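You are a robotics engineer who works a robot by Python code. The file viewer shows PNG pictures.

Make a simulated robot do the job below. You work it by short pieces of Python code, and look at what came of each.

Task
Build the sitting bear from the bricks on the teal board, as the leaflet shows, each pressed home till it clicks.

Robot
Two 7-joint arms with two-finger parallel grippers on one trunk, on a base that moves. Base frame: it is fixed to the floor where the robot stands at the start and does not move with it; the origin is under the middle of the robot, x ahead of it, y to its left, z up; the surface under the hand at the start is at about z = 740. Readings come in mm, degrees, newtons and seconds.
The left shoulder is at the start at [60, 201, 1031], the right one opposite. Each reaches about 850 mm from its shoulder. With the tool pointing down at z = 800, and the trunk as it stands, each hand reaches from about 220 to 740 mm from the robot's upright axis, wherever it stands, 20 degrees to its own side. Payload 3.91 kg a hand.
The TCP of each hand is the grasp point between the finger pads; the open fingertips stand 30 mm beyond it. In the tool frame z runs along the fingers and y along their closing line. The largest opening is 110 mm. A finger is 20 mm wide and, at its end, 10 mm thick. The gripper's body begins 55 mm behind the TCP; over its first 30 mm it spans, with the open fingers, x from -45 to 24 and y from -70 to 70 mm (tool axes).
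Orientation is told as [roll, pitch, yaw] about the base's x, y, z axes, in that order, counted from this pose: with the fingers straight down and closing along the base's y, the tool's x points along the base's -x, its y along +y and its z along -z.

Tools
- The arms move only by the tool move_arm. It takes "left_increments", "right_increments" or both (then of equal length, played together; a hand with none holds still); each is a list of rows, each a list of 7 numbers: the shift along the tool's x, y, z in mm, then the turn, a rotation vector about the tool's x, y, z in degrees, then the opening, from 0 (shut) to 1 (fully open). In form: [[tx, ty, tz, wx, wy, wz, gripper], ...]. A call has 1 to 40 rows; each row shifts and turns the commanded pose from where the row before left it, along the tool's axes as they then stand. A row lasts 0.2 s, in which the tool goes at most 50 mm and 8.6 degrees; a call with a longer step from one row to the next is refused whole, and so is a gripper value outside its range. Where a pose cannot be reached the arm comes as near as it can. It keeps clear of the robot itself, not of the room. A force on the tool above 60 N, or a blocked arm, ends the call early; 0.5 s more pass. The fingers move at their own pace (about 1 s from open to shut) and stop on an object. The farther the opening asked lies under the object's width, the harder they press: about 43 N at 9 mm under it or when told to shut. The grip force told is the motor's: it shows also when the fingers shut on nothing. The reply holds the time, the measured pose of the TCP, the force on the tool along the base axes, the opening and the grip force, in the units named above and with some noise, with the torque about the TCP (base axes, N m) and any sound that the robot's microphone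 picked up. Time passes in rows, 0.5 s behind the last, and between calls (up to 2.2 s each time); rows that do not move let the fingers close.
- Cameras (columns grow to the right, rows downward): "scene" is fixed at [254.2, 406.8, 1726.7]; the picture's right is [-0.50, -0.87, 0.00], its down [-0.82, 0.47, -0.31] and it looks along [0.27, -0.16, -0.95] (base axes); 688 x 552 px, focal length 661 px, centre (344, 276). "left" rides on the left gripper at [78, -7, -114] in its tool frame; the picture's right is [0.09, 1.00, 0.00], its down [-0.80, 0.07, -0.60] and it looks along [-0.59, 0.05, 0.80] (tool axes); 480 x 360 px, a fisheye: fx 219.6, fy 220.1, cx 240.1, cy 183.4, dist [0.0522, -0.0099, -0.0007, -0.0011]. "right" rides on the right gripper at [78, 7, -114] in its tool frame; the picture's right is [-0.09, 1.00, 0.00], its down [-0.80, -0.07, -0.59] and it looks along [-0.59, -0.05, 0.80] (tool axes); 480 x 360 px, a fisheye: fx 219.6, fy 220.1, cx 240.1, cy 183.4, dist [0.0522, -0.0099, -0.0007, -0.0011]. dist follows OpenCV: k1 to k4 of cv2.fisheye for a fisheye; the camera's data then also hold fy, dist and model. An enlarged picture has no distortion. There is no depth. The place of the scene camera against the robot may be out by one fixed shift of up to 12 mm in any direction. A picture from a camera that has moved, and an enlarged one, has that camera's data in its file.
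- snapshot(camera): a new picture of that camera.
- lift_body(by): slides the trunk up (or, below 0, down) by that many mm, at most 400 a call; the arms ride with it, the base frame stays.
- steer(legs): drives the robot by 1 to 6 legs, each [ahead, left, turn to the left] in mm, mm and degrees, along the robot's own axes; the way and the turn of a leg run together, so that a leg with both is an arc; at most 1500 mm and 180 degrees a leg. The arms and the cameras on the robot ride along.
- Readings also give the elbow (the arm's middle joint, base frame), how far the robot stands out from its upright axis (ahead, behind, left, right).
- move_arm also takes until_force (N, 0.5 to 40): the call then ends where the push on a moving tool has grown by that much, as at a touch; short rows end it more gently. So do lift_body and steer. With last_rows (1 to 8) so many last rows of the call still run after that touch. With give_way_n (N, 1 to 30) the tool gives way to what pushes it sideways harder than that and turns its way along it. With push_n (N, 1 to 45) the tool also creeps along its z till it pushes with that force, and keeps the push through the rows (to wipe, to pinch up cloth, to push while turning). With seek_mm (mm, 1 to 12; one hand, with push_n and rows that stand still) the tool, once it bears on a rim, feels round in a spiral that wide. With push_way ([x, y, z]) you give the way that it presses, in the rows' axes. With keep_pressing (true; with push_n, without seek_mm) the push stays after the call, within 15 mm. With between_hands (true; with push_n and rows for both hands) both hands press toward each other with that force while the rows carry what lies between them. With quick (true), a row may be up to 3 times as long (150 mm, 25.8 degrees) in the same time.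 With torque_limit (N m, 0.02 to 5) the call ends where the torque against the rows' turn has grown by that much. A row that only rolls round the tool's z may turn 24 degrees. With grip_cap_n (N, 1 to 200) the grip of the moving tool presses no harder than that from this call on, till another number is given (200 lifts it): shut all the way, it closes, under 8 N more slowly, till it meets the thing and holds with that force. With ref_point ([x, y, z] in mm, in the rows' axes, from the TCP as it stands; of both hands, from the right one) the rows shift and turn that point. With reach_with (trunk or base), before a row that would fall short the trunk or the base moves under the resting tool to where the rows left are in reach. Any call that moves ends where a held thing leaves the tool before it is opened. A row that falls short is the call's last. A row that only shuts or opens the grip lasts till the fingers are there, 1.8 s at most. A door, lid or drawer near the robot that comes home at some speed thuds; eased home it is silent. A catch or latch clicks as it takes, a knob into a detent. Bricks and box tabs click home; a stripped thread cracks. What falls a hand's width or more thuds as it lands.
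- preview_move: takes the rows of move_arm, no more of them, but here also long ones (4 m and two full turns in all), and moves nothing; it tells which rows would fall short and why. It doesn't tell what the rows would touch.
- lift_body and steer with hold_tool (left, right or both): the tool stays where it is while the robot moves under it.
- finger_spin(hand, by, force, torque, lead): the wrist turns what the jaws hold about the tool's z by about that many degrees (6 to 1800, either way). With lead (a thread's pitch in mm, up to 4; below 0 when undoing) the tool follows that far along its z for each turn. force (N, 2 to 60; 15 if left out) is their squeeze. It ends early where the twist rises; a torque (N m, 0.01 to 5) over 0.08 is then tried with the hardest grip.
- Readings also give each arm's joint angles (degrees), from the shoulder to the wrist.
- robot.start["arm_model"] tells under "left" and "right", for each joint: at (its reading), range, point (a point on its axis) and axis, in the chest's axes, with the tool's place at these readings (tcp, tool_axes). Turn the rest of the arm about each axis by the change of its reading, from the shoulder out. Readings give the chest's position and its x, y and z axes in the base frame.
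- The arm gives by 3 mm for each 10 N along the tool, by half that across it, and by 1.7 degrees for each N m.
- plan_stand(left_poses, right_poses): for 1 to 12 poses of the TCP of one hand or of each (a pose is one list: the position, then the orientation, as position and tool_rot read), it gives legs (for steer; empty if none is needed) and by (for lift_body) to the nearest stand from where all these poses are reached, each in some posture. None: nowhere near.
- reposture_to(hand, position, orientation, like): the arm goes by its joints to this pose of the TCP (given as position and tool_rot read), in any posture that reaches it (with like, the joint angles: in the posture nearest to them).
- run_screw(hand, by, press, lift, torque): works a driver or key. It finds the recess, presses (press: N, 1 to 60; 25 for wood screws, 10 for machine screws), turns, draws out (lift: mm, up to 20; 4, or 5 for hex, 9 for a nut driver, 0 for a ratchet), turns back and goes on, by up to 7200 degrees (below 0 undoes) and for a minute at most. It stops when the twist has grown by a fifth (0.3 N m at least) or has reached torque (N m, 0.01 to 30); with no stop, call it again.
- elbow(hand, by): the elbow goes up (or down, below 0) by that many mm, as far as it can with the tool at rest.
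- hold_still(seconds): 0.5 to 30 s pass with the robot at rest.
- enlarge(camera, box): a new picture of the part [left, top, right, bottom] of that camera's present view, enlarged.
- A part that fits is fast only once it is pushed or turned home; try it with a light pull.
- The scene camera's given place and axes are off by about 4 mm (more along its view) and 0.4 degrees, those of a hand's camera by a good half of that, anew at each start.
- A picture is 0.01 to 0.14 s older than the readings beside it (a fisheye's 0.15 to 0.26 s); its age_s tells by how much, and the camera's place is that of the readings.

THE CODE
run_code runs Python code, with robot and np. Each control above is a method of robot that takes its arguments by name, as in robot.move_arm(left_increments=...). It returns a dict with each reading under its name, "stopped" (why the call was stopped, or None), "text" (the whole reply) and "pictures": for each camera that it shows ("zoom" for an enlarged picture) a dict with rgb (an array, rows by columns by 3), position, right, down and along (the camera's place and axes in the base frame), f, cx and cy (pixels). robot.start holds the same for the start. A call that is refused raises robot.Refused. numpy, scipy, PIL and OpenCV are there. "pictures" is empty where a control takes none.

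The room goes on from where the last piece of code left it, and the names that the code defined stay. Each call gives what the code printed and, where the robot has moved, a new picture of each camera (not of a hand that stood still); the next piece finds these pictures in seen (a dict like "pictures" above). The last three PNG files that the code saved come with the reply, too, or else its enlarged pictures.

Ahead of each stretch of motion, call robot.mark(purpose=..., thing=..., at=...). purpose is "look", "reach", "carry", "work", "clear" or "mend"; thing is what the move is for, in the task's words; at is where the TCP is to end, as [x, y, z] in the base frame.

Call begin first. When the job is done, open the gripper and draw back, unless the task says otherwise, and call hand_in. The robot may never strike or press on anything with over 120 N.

Request:
begin()

```text
The code runs in /workdir/runs/start0.
time_s: 0.0
left_position: [352.1, 319.6, 1018.7]
left_tool_rot: [0.0, 0.1, 0.0]
left_wrist_force: [-0.3, 0.3, 0.2]
left_wrist_torque: [0.0, -0.04, 0.0]
left_width: 109.9
left_gripper_force: 0.0
left_joint angles: [8.4, 0.9, -0.3, 111.0, -21.7, 66.6, -0.3]
left_elbow: [67.5, 316.7, 1345.2]
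right_position: [445.2, -31.9, 987.0]
right_tool_rot: [0.0, 0.1, 0.0]
right_wrist_force: [-0.7, 0.1, -0.3]
right_wrist_torque: [0.0, 0.01, 0.01]
right_width: 109.9
right_gripper_force: 0.2
right_joint angles: [-33.6, 33.9, -6.1, 92.8, -15.9, 64.0, 36.5]
right_elbow: [219.4, -201.7, 1329.7]
trunk travel left (down, up): [-475.0, 115.0]
robot x, y, heading: [-0.5, -0.3, -0.1]
stands out: [498.0, 287.0, 390.0, 297.0]
chest position: [1.8, 0.7, 1030.3]
chest axes: [[1.0, 0.0, -0.0015], [0.0, 1.0, -0.0007], [0.0015, 0.0007, 1.0]]
at 0 s; pictures: scene, right, left
```

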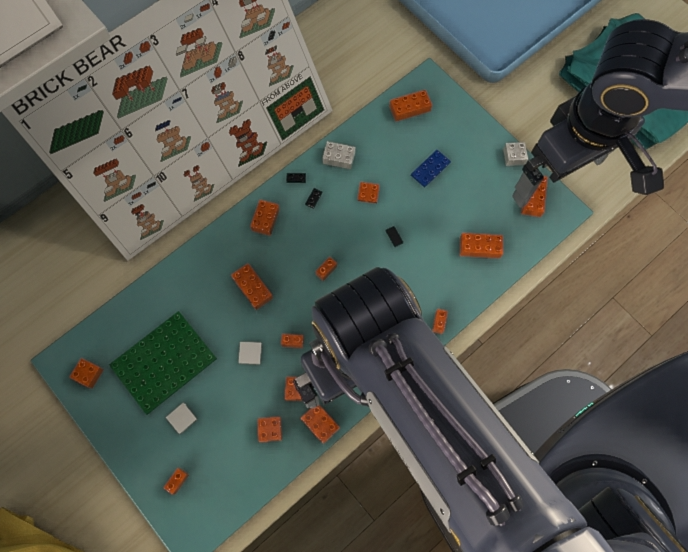

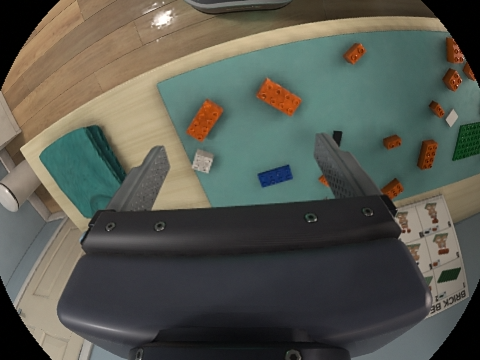

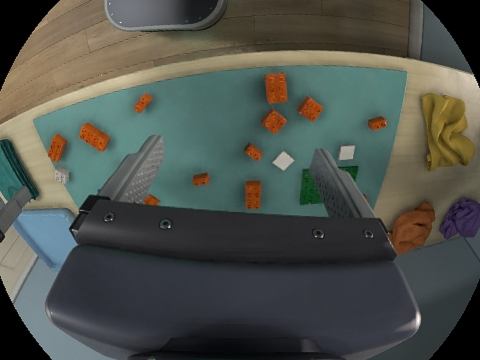

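```python
from PIL import Image
import cv2
print(robot.start.keys())
for k,v in robot.start['pictures'].items():
    print(k,{a:b for a,b in v.items() if a!='rgb'})
r=robot.enlarge(camera='scene',box=[0,0,340,270])
print(r['text'])
z=r['pictures']['zoom']; print(z['rgb'].shape,{a:b for a,b in z.items() if a!='rgb'})
print(robot.start['arm_model'])
```

```text
dict_keys(['stopped', 'text', 'time_s', 'left_position', 'left_tool_rot', 'left_wrist_force', 'left_wrist_torque', 'left_width', 'left_gripper_force', 'left_joint angles', 'left_elbow', 'right_position', 'right_tool_rot', 'right_wrist_force', 'right_wrist_torque', 'right_width', 'right_gripper_force', 'right_joint angles', 'right_elbow', 'trunk travel left (down, up)', 'robot x, y, heading', 'stands out', 'chest position', 'chest axes', 'pictures', 'arm_model'])
scene {'position': array([ 254.2,  406.8, 1726.7]), 'right': array([-0.4996, -0.8663,  0.    ]), 'down': array([-0.8228,  0.4745, -0.3129]), 'along': array([ 0.271 , -0.1563, -0.9498]), 'f': 661.3, 'cx': 344.0, 'cy': 276.0, 'age_s': 0.032}
right {'position': array([ 366. ,  -24.7, 1104.1]), 'right': array([8.93e-02, 9.96e-01, 4.00e-04]), 'down': array([ 0.8008, -0.072 ,  0.5946]), 'along': array([ 0.5922, -0.0528, -0.804 ]), 'f': 219.6, 'cx': 240.1, 'cy': 183.4, 'fy': 220.1, 'dist': array([ 0.0522, -0.0099, -0.0007, -0.0011]), 'model': 'fisheye', 'age_s': 0.224}
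left {'position': array([ 274.3,  315.3, 1131.3]), 'right': array([-8.780e-02,  9.961e-01, -4.000e-04]), 'down': array([0.8006, 0.0707, 0.5949]), 'along': array([ 0.5927,  0.0519, -0.8038]), 'f': 219.6, 'cx': 240.1, 'cy': 183.4, 'fy': 220.1, 'dist': array([ 0.0522, -0.0099, -0.0007, -0.0011]), 'model': 'fisheye', 'age_s': 0.174}
2.02 times; it has an f, cx and cy of its own
(552, 688, 3) {'position': array([ 254.2,  406.8, 1726.7]), 'right': array([-0.4996, -0.8663,  0.    ]), 'down': array([-0.8228,  0.4745, -0.3129]), 'along': array([ 0.271 , -0.1563, -0.9498]), 'f': 1338.2, 'cx': 696.1, 'cy': 558.5, 'age_s': 0.032}
{'left': {'at': [8.43, 0.87, -0.26, 110.95, -21.67, 66.56, -0.28], 'range': [[-129.0, 129.0], [-84.0, 118.0], [-147.0, 147.0], [2.0, 152.0], [-164.0, 164.0], [-115.0, 115.0], [-172.0, 172.0]], 'point': [[58.7, 145.6, -150.8], [58.5, 200.7, 0.5], [59.9, 235.6, 95.6], [63.1, 317.1, 317.8], [154.8, 317.5, 278.2], [349.6, 318.5, 194.2], [349.7, 318.6, 124.2]], 'axis': [[-0.0014, 0.3423, 0.9396], [-0.1461, 0.9295, -0.3388], [-0.0136, -0.3443, -0.9388], [-0.1506, 0.9288, -0.3385], [-0.9183, -0.0046, 0.396], [-0.0047, 1.0, 0.0007], [-0.0021, -0.0007, 1.0]], 'slides': [False, False, False, False, False, False, False], 'tcp': [350.0, 318.7, -10.8], 'tool_axes': [[-1.0, 0.0001, -0.0021], [0.0001, 1.0, 0.0007], [0.0021, 0.0007, -1.0]]}, 'right': {'at': [-33.57, 33.89, -6.14, 92.79, -15.86, 63.99, 36.5], 'range': [[-129.0, 129.0], [-84.0, 118.0], [-147.0, 147.0], [2.0, 152.0], [-164.0, 164.0], [-115.0, 115.0], [-172.0, 172.0]], 'point': [[58.7, -146.8, -151.0], [58.5, -202.1, 0.2], [105.5, -201.7, 90.0], [215.1, -200.6, 299.7], [287.4, -147.3, 256.2], [441.0, -33.9, 163.7], [441.2, -33.9, 93.7]], 'axis': [[0.0014, 0.3436, -0.9391], [-0.5533, 0.7825, 0.2854], [0.4633, 0.0044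, 0.8862], [-0.4761, 0.8447, 0.2447], [0.7241, 0.5344, -0.436], [-0.5944, 0.8042, -0.0013], [0.003, 0.0007, -1.0]], 'slides': [False, False, False, False, False, False, False], 'tcp': [441.6, -33.8, -41.3], 'tool_axes': [[-1.0, 0.0005, -0.003], [0.0005, 1.0, 0.0006], [0.003, 0.0007, -1.0]]}}
at 0 s; pictures: 002_zoom.png
```

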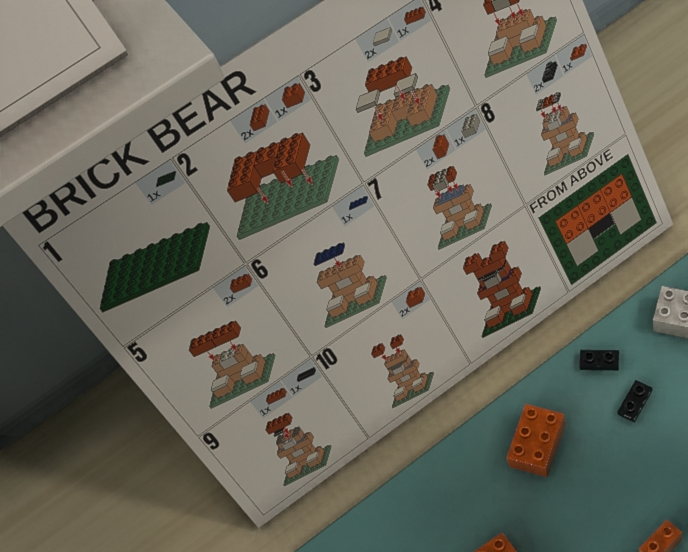

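```python
def zoom(cam,box,name=None):
    r=robot.enlarge(camera=cam,box=[int(b) for b in box])
    z=r['pictures']['zoom']
    if name: Image.fromarray(z['rgb']).save(name)
    return z
def zc(cam,cx,cy,w=115,name=None):
    W,H=(688,552) if cam=='scene' else (480,360)
    h=w*H/W
    l=min(max(cx-w/2,0),W-w); t=min(max(cy-h/2,0),H-h)
    return zoom(cam,[l,t,l+w,t+h],name)
z1=zc('scene',80,125,name='a.png')
z2=zc('scene',138,85,name='b.png')
z3=zc('scene',198,46,name='c.png')
```

```text
at 0 s; pictures: a.png, b.png, c.png
```

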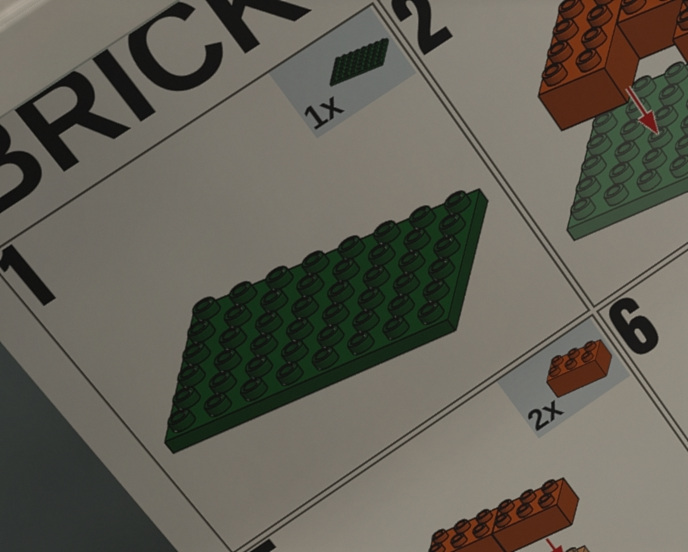

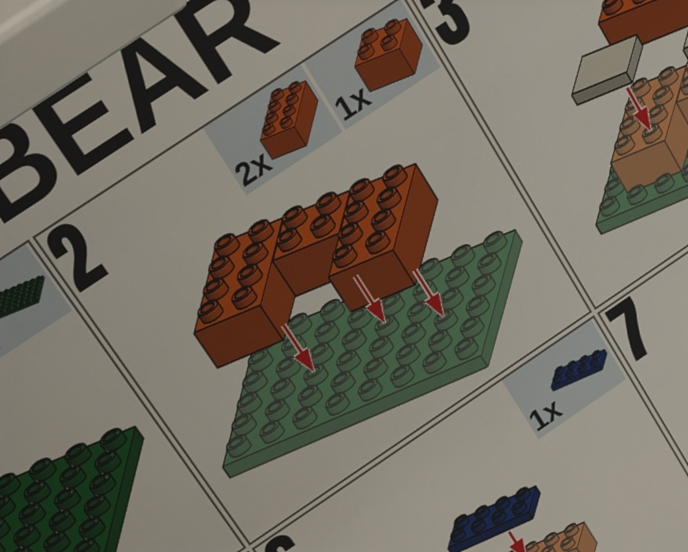

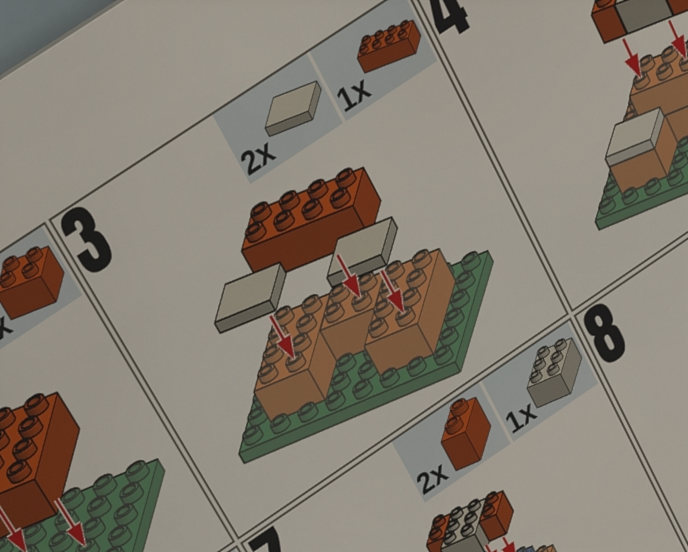

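```python
S0=robot.start['pictures']['scene']
def mosaic(cam,x0,y0,x1,y1,K=6):
    W,H=(688,552)
    bw,bh=114,92
    out=np.zeros((int((y1-y0)*K),int((x1-x0)*K),3),np.float32); wt=np.zeros(out.shape[:2],np.float32)
    for t in np.arange(y0,y1,bh-8):
        for l in np.arange(x0,x1,bw-8):
            l2=min(l,W-bw);t2=min(t,H-bh)
            z=zoom(cam,[l2,t2,l2+bw,t2+bh])
            s=z['f']/S0['f']
            # mosaic px -> scene px -> zoom px
            a=s/K
            M=np.array([[a,0,(x0-S0['cx'])*s+z['cx']],[0,a,(y0-S0['cy'])*s+z['cy']]])
            im=cv2.warpAffine(z['rgb'].astype(np.float32),M,out.shape[1::-1],flags=cv2.INTER_LINEAR|cv2.WARP_INVERSE_MAP)
            m=np.zeros(z['rgb'].shape[:2],np.float32);m[3:-3,3:-3]=1
            w=cv2.warpAffine(m,M,out.shape[1::-1],flags=cv2.INTER_NEAREST|cv2.WARP_INVERSE_MAP)
            out+=im*w[...,None];wt+=w
    return (out/np.maximum(wt,1e-6)[...,None]).clip(0,255).astype(np.uint8)
MOS=mosaic('scene',0,0,688,552)
print(MOS.shape)
Image.fromarray(MOS).save('mos_full.jpg',quality=95)
Image.fromarray(MOS[:1700,:2100]).resize((1050,850)).save('a.png')
```

```text
(3312, 4128, 3)
at 0 s; pictures: a.png
```

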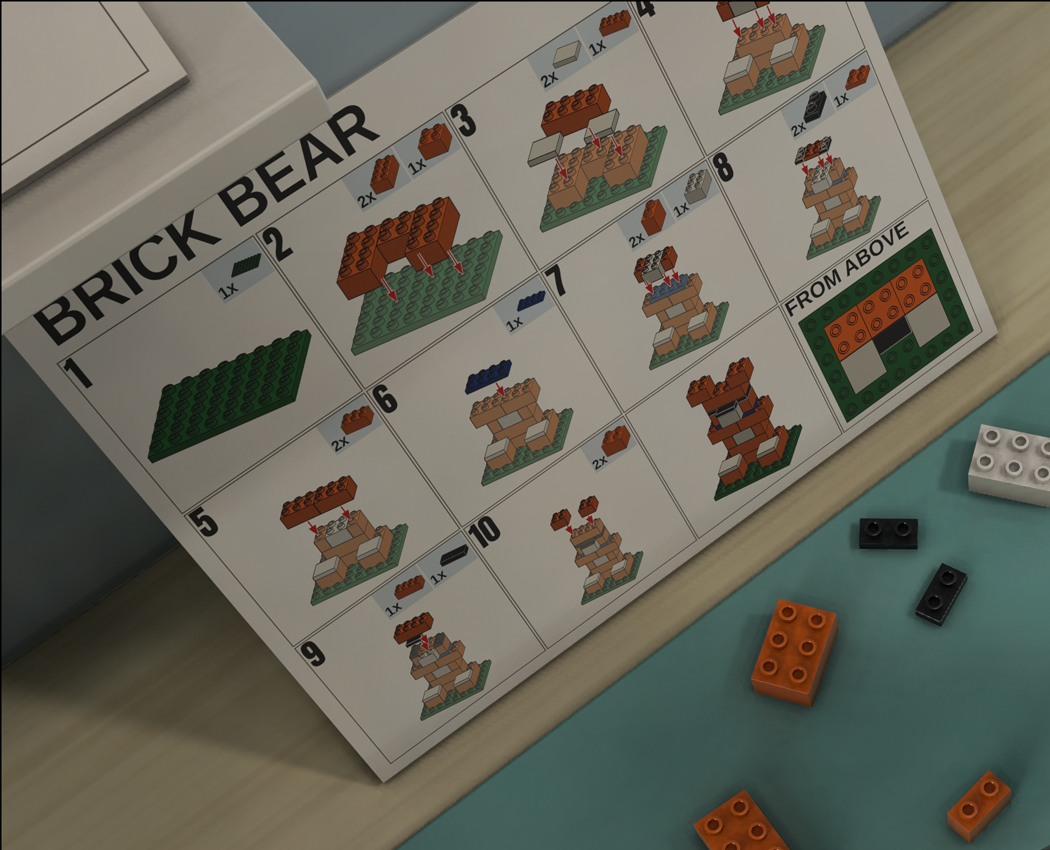

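```python
# grid corners (in half-size mosaic px)
src=np.array([[57,362],[390,763],[982,330],[446,110],[187,514],[544,648],[695,539],[843,433]],np.float32)*2
cw,ch=800,640
dst=np.array([[0,0],[0,3*ch],[4*cw,3*ch],[2*cw,0],[0,ch],[cw,3*ch],[2*cw,3*ch],[3*cw,3*ch]],np.float32)
Hm,_=cv2.findHomography(src,dst)
print(cv2.perspectiveTransform(src[None],Hm))
LEAF=cv2.warpPerspective(MOS,Hm,(4*cw,3*ch),flags=cv2.INTER_CUBIC)
LEAF=(255*(LEAF/170.).clip(0,1)**0.8).astype(np.uint8)
Image.fromarray(LEAF).resize((1600,960)).save('a.png')
Image.fromarray(LEAF[:ch*2,:2*cw]).save('b.png')
Image.fromarray(LEAF[:ch*2,2*cw:]).save('c.png')
```

```text
[[[-4.1471210e+00 -6.1952906e+00]
  [ 5.8192402e-01  1.9248824e+03]
  [ 3.1997742e+03  1.9174161e+03]
  [ 1.5989703e+03  3.6755080e+00]
  [ 7.8517599e+00  6.4390155e+02]
  [ 7.9642126e+02  1.9142178e+03]
  [ 1.5952805e+03  1.9176777e+03]
  [ 2.4052671e+03  1.9244243e+03]]]
at 0 s; pictures: a.png, b.png, c.png
```

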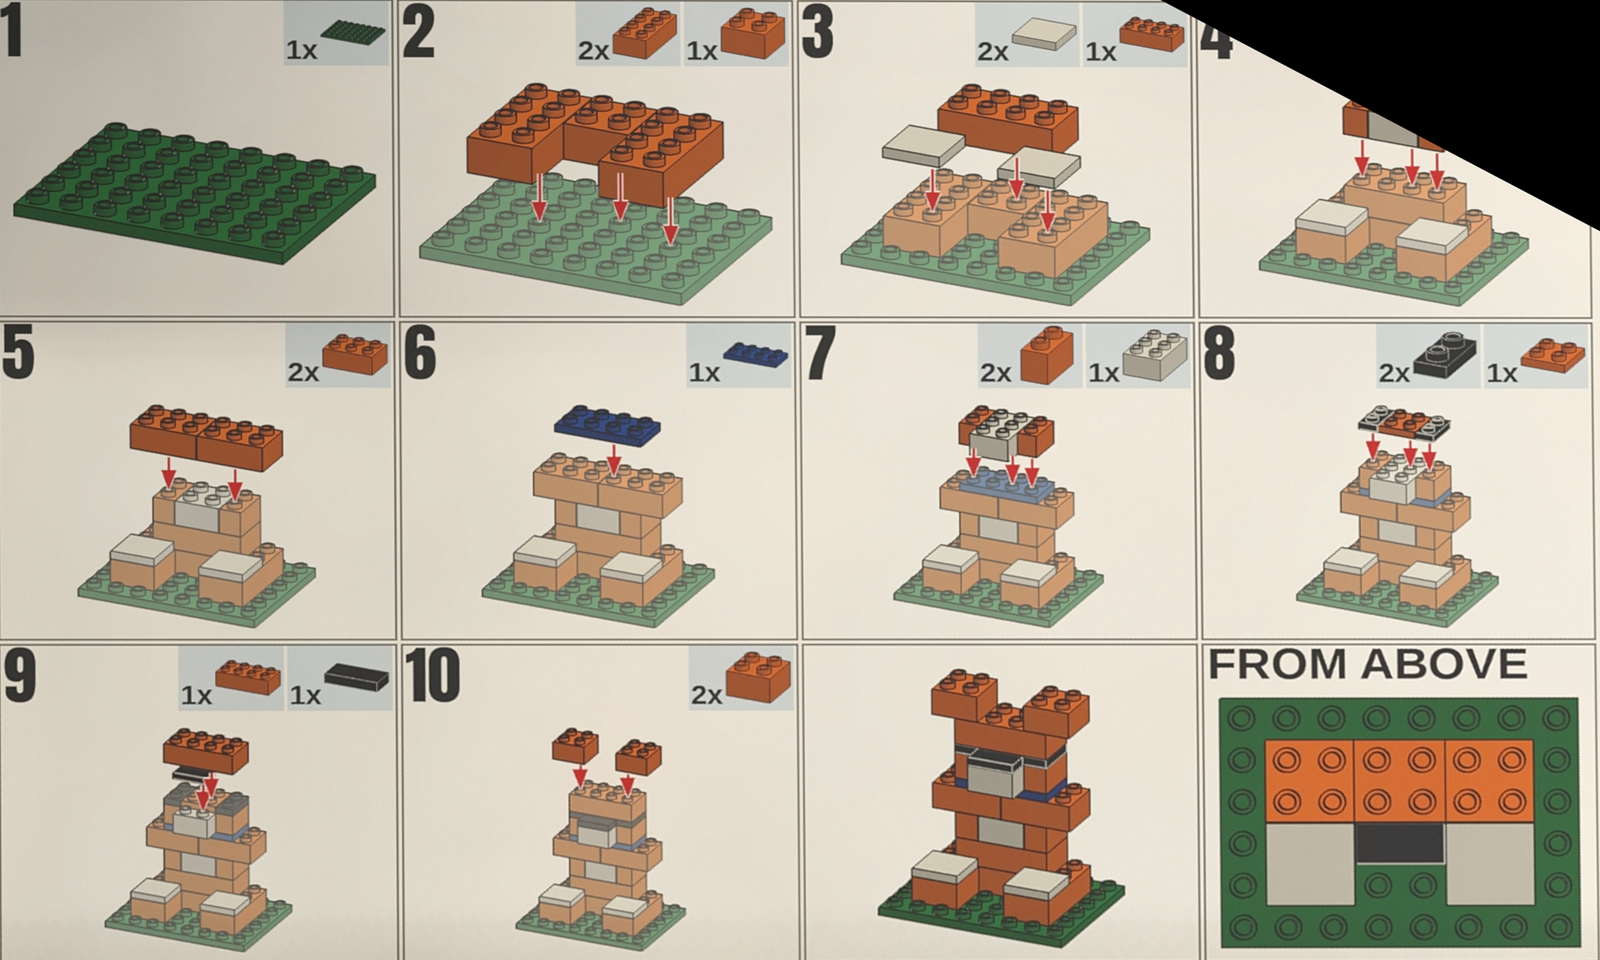

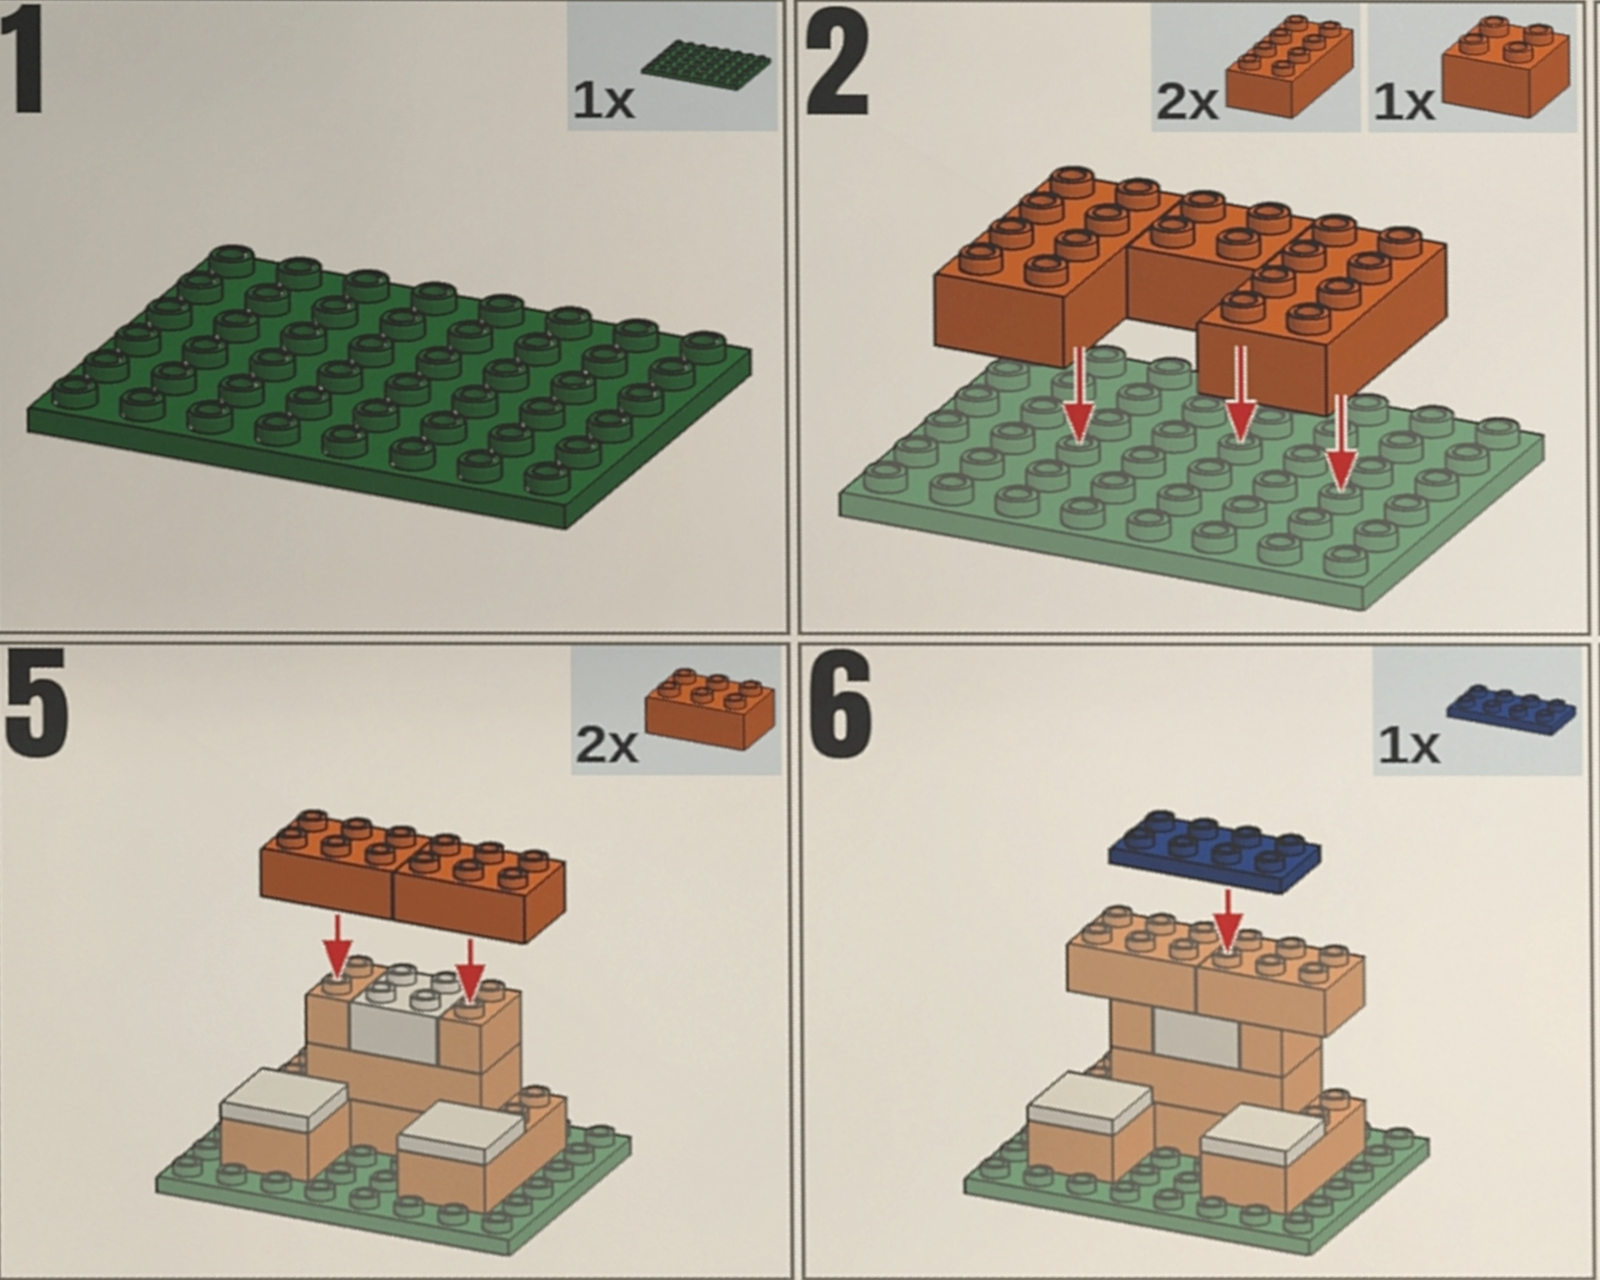

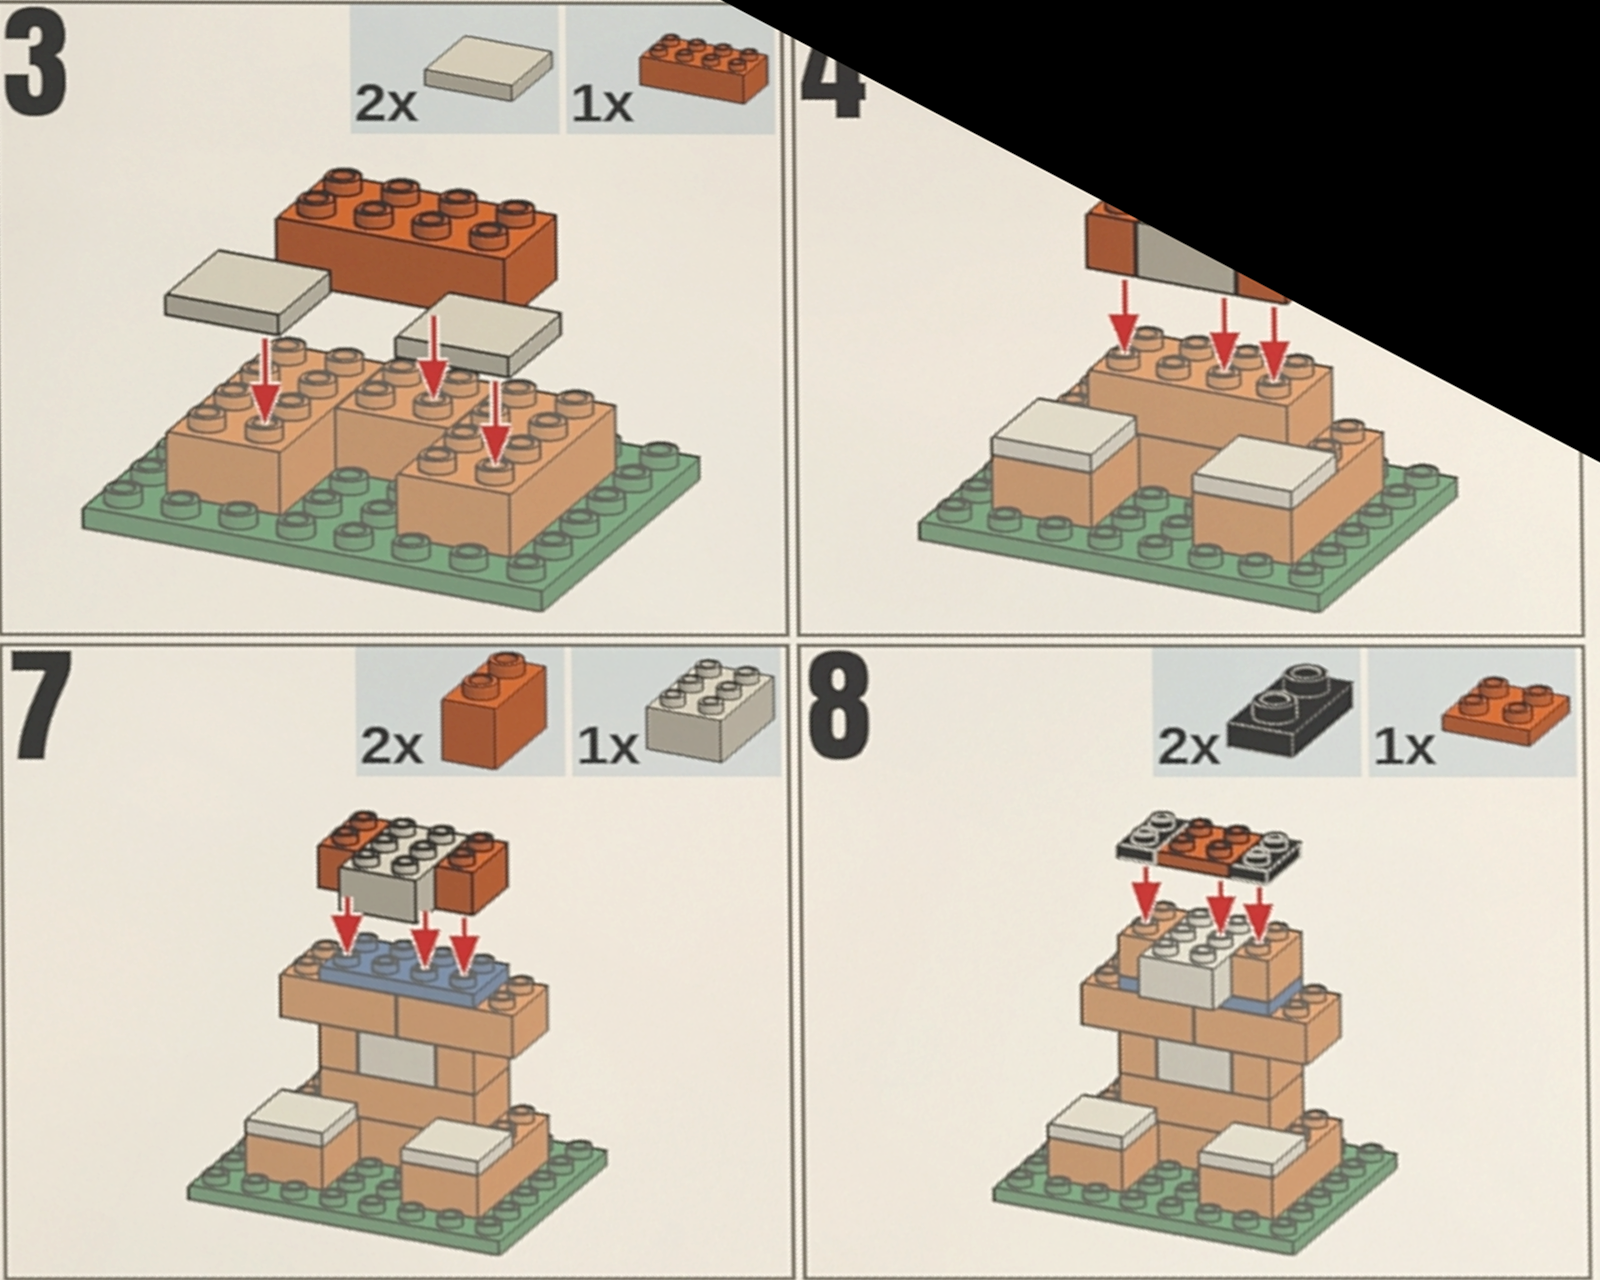

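```python
Image.fromarray(LEAF[2*ch:,:2*cw]).save('a.png')
Image.fromarray(LEAF[2*ch:,2*cw:]).save('b.png')
def proj(c,P):
    P=np.asarray(P,float); d=P-c['position']
    x=d@c['right'];y=d@c['down'];z=d@c['along']
    if c.get('model')=='fisheye':
        r=np.hypot(x,y);th=np.arctan2(r,z);k=c['dist']
        td=th*(1+k[0]*th**2+k[1]*th**4+k[2]*th**6+k[3]*th**8)
        s=td/np.maximum(r,1e-9)
        return np.stack([c['f']*x*s+c['cx'],c['fy']*y*s+c['cy']],-1)
    return np.stack([c['f']*x/z+c['cx'],c['f']*y/z+c['cy']],-1)
def ortho(c,img,x0,x1,y0,y1,z,res):
    # rows: x from x1 down to x0 ; cols: y from y1 to y0
    X,Y=np.meshgrid(x1-np.arange(int((x1-x0)*res))/res,y1-np.arange(int((y1-y0)*res))/res,indexing='ij')
    uv=proj(c,np.stack([X,Y,np.full_like(X,z)],-1)).astype(np.float32)
    return cv2.remap(img,uv[...,0],uv[...,1],cv2.INTER_LINEAR)
CM=dict(S0);CM['f']=S0['f']*6;CM['cx']=S0['cx']*6;CM['cy']=S0['cy']*6
O=ortho(CM,MOS,300,780,-220,720,745,2)
O2=(255*(O/220.).clip(0,1)**0.8).astype(np.uint8).copy()
for x in range(300,781,50):
    cv2.putText(O2,str(x),(2,int((780-x)*2)),0,0.6,(255,255,0),1); cv2.line(O2,(0,int((780-x)*2)),(15,int((780-x)*2)),(255,255,0),1)
for y in range(-200,721,50):
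    cv2.putText(O2,str(y),(int((720-y)*2),25),0,0.6,(255,255,0),1); cv2.line(O2,(int((720-y)*2),0),(int((720-y)*2),12),(255,255,0),1)
Image.fromarray(O2).save('c.png')
```

```text
at 0 s; pictures: a.png, b.png, c.png
```

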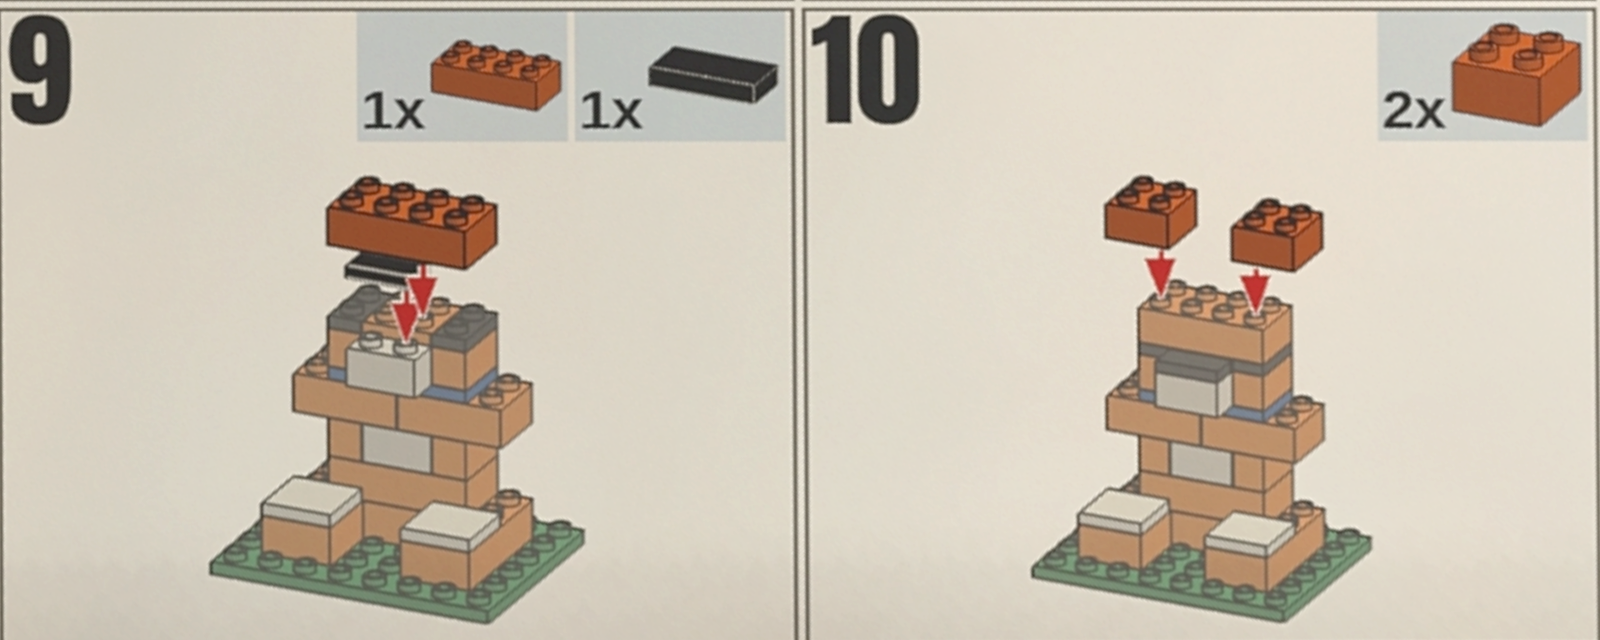

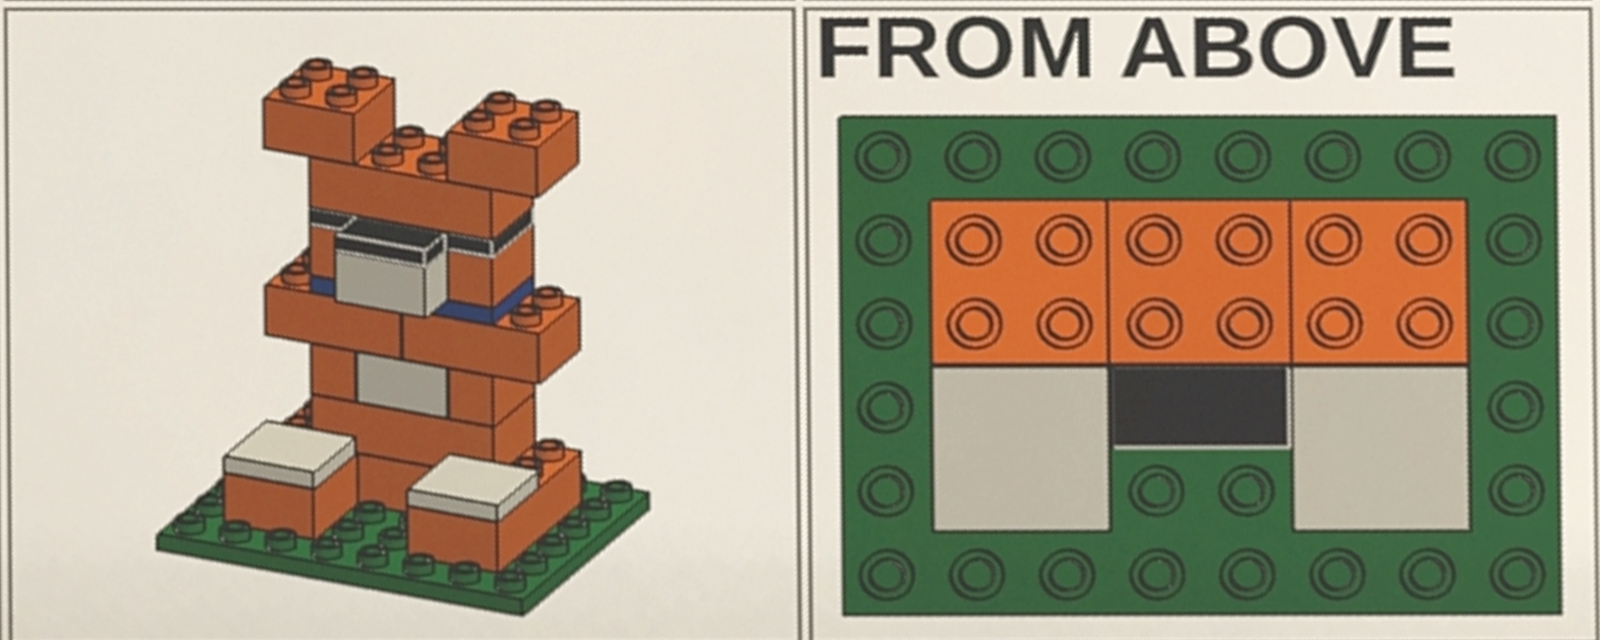

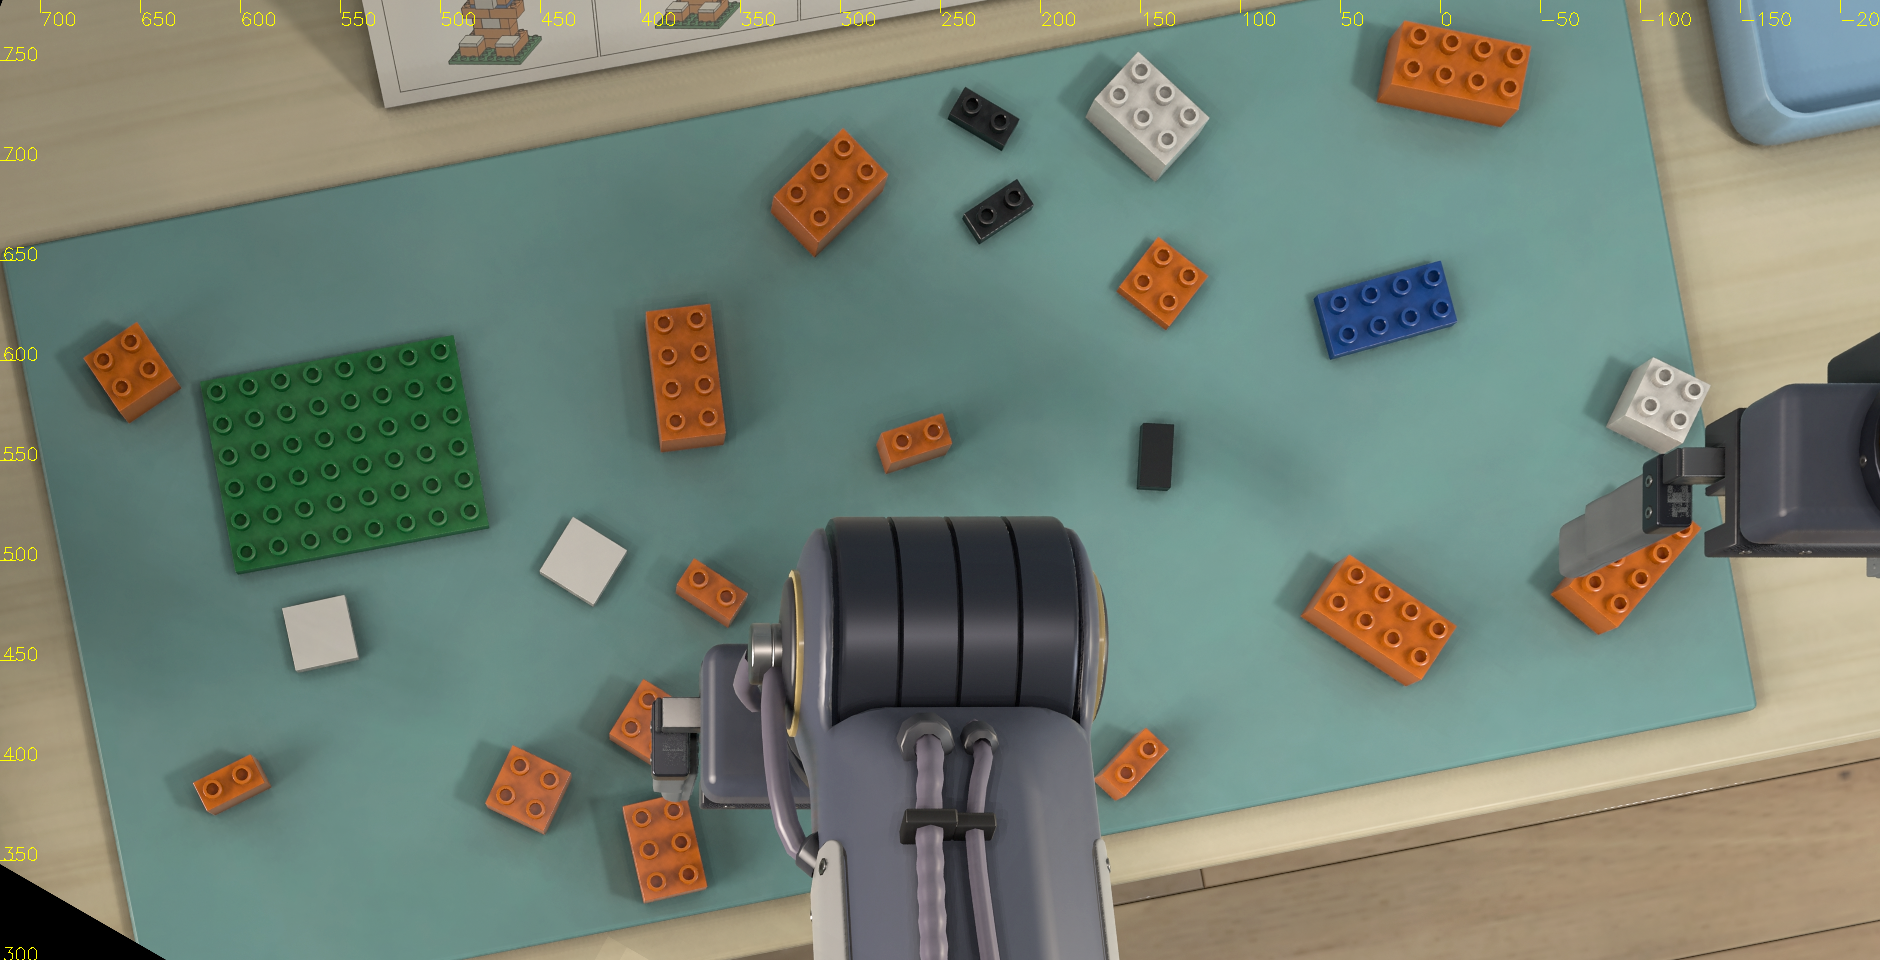

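```python
za=zc('scene',163,362,w=125,name='a.png')
zb=zc('left',285,110,w=100,name='b.png')
zd=zc('left',330,180,w=110,name='c.png')
for z in (za,zb,zd): print(z['rgb'].shape,{a:b for a,b in z.items() if a!='rgb'})
```

```text
(552, 688, 3) {'position': array([ 254.2,  406.8, 1726.7]), 'right': array([-0.4996, -0.8663,  0.    ]), 'down': array([-0.8228,  0.4745, -0.3129]), 'along': array([ 0.271 , -0.1563, -0.9498]), 'f': 3614.3, 'cx': 1336.0, 'cy': -191.3, 'age_s': 0.032}
(480, 480, 3) {'position': array([ 274.3,  315.3, 1131.3]), 'right': array([-8.780e-02,  9.961e-01, -4.000e-04]), 'down': array([0.8006, 0.0707, 0.5949]), 'along': array([ 0.5927,  0.0519, -0.8038]), 'f': 921.8, 'cx': 22.9, 'cy': 584.2, 'age_s': 0.174}
(480, 480, 3) {'position': array([ 274.3,  315.3, 1131.3]), 'right': array([-8.780e-02,  9.961e-01, -4.000e-04]), 'down': array([0.8006, 0.0707, 0.5949]), 'along': array([ 0.5927,  0.0519, -0.8038]), 'f': 791.7, 'cx': -127.1, 'cy': 256.5, 'age_s': 0.174}
at 0 s; pictures: a.png, b.png, c.png
```

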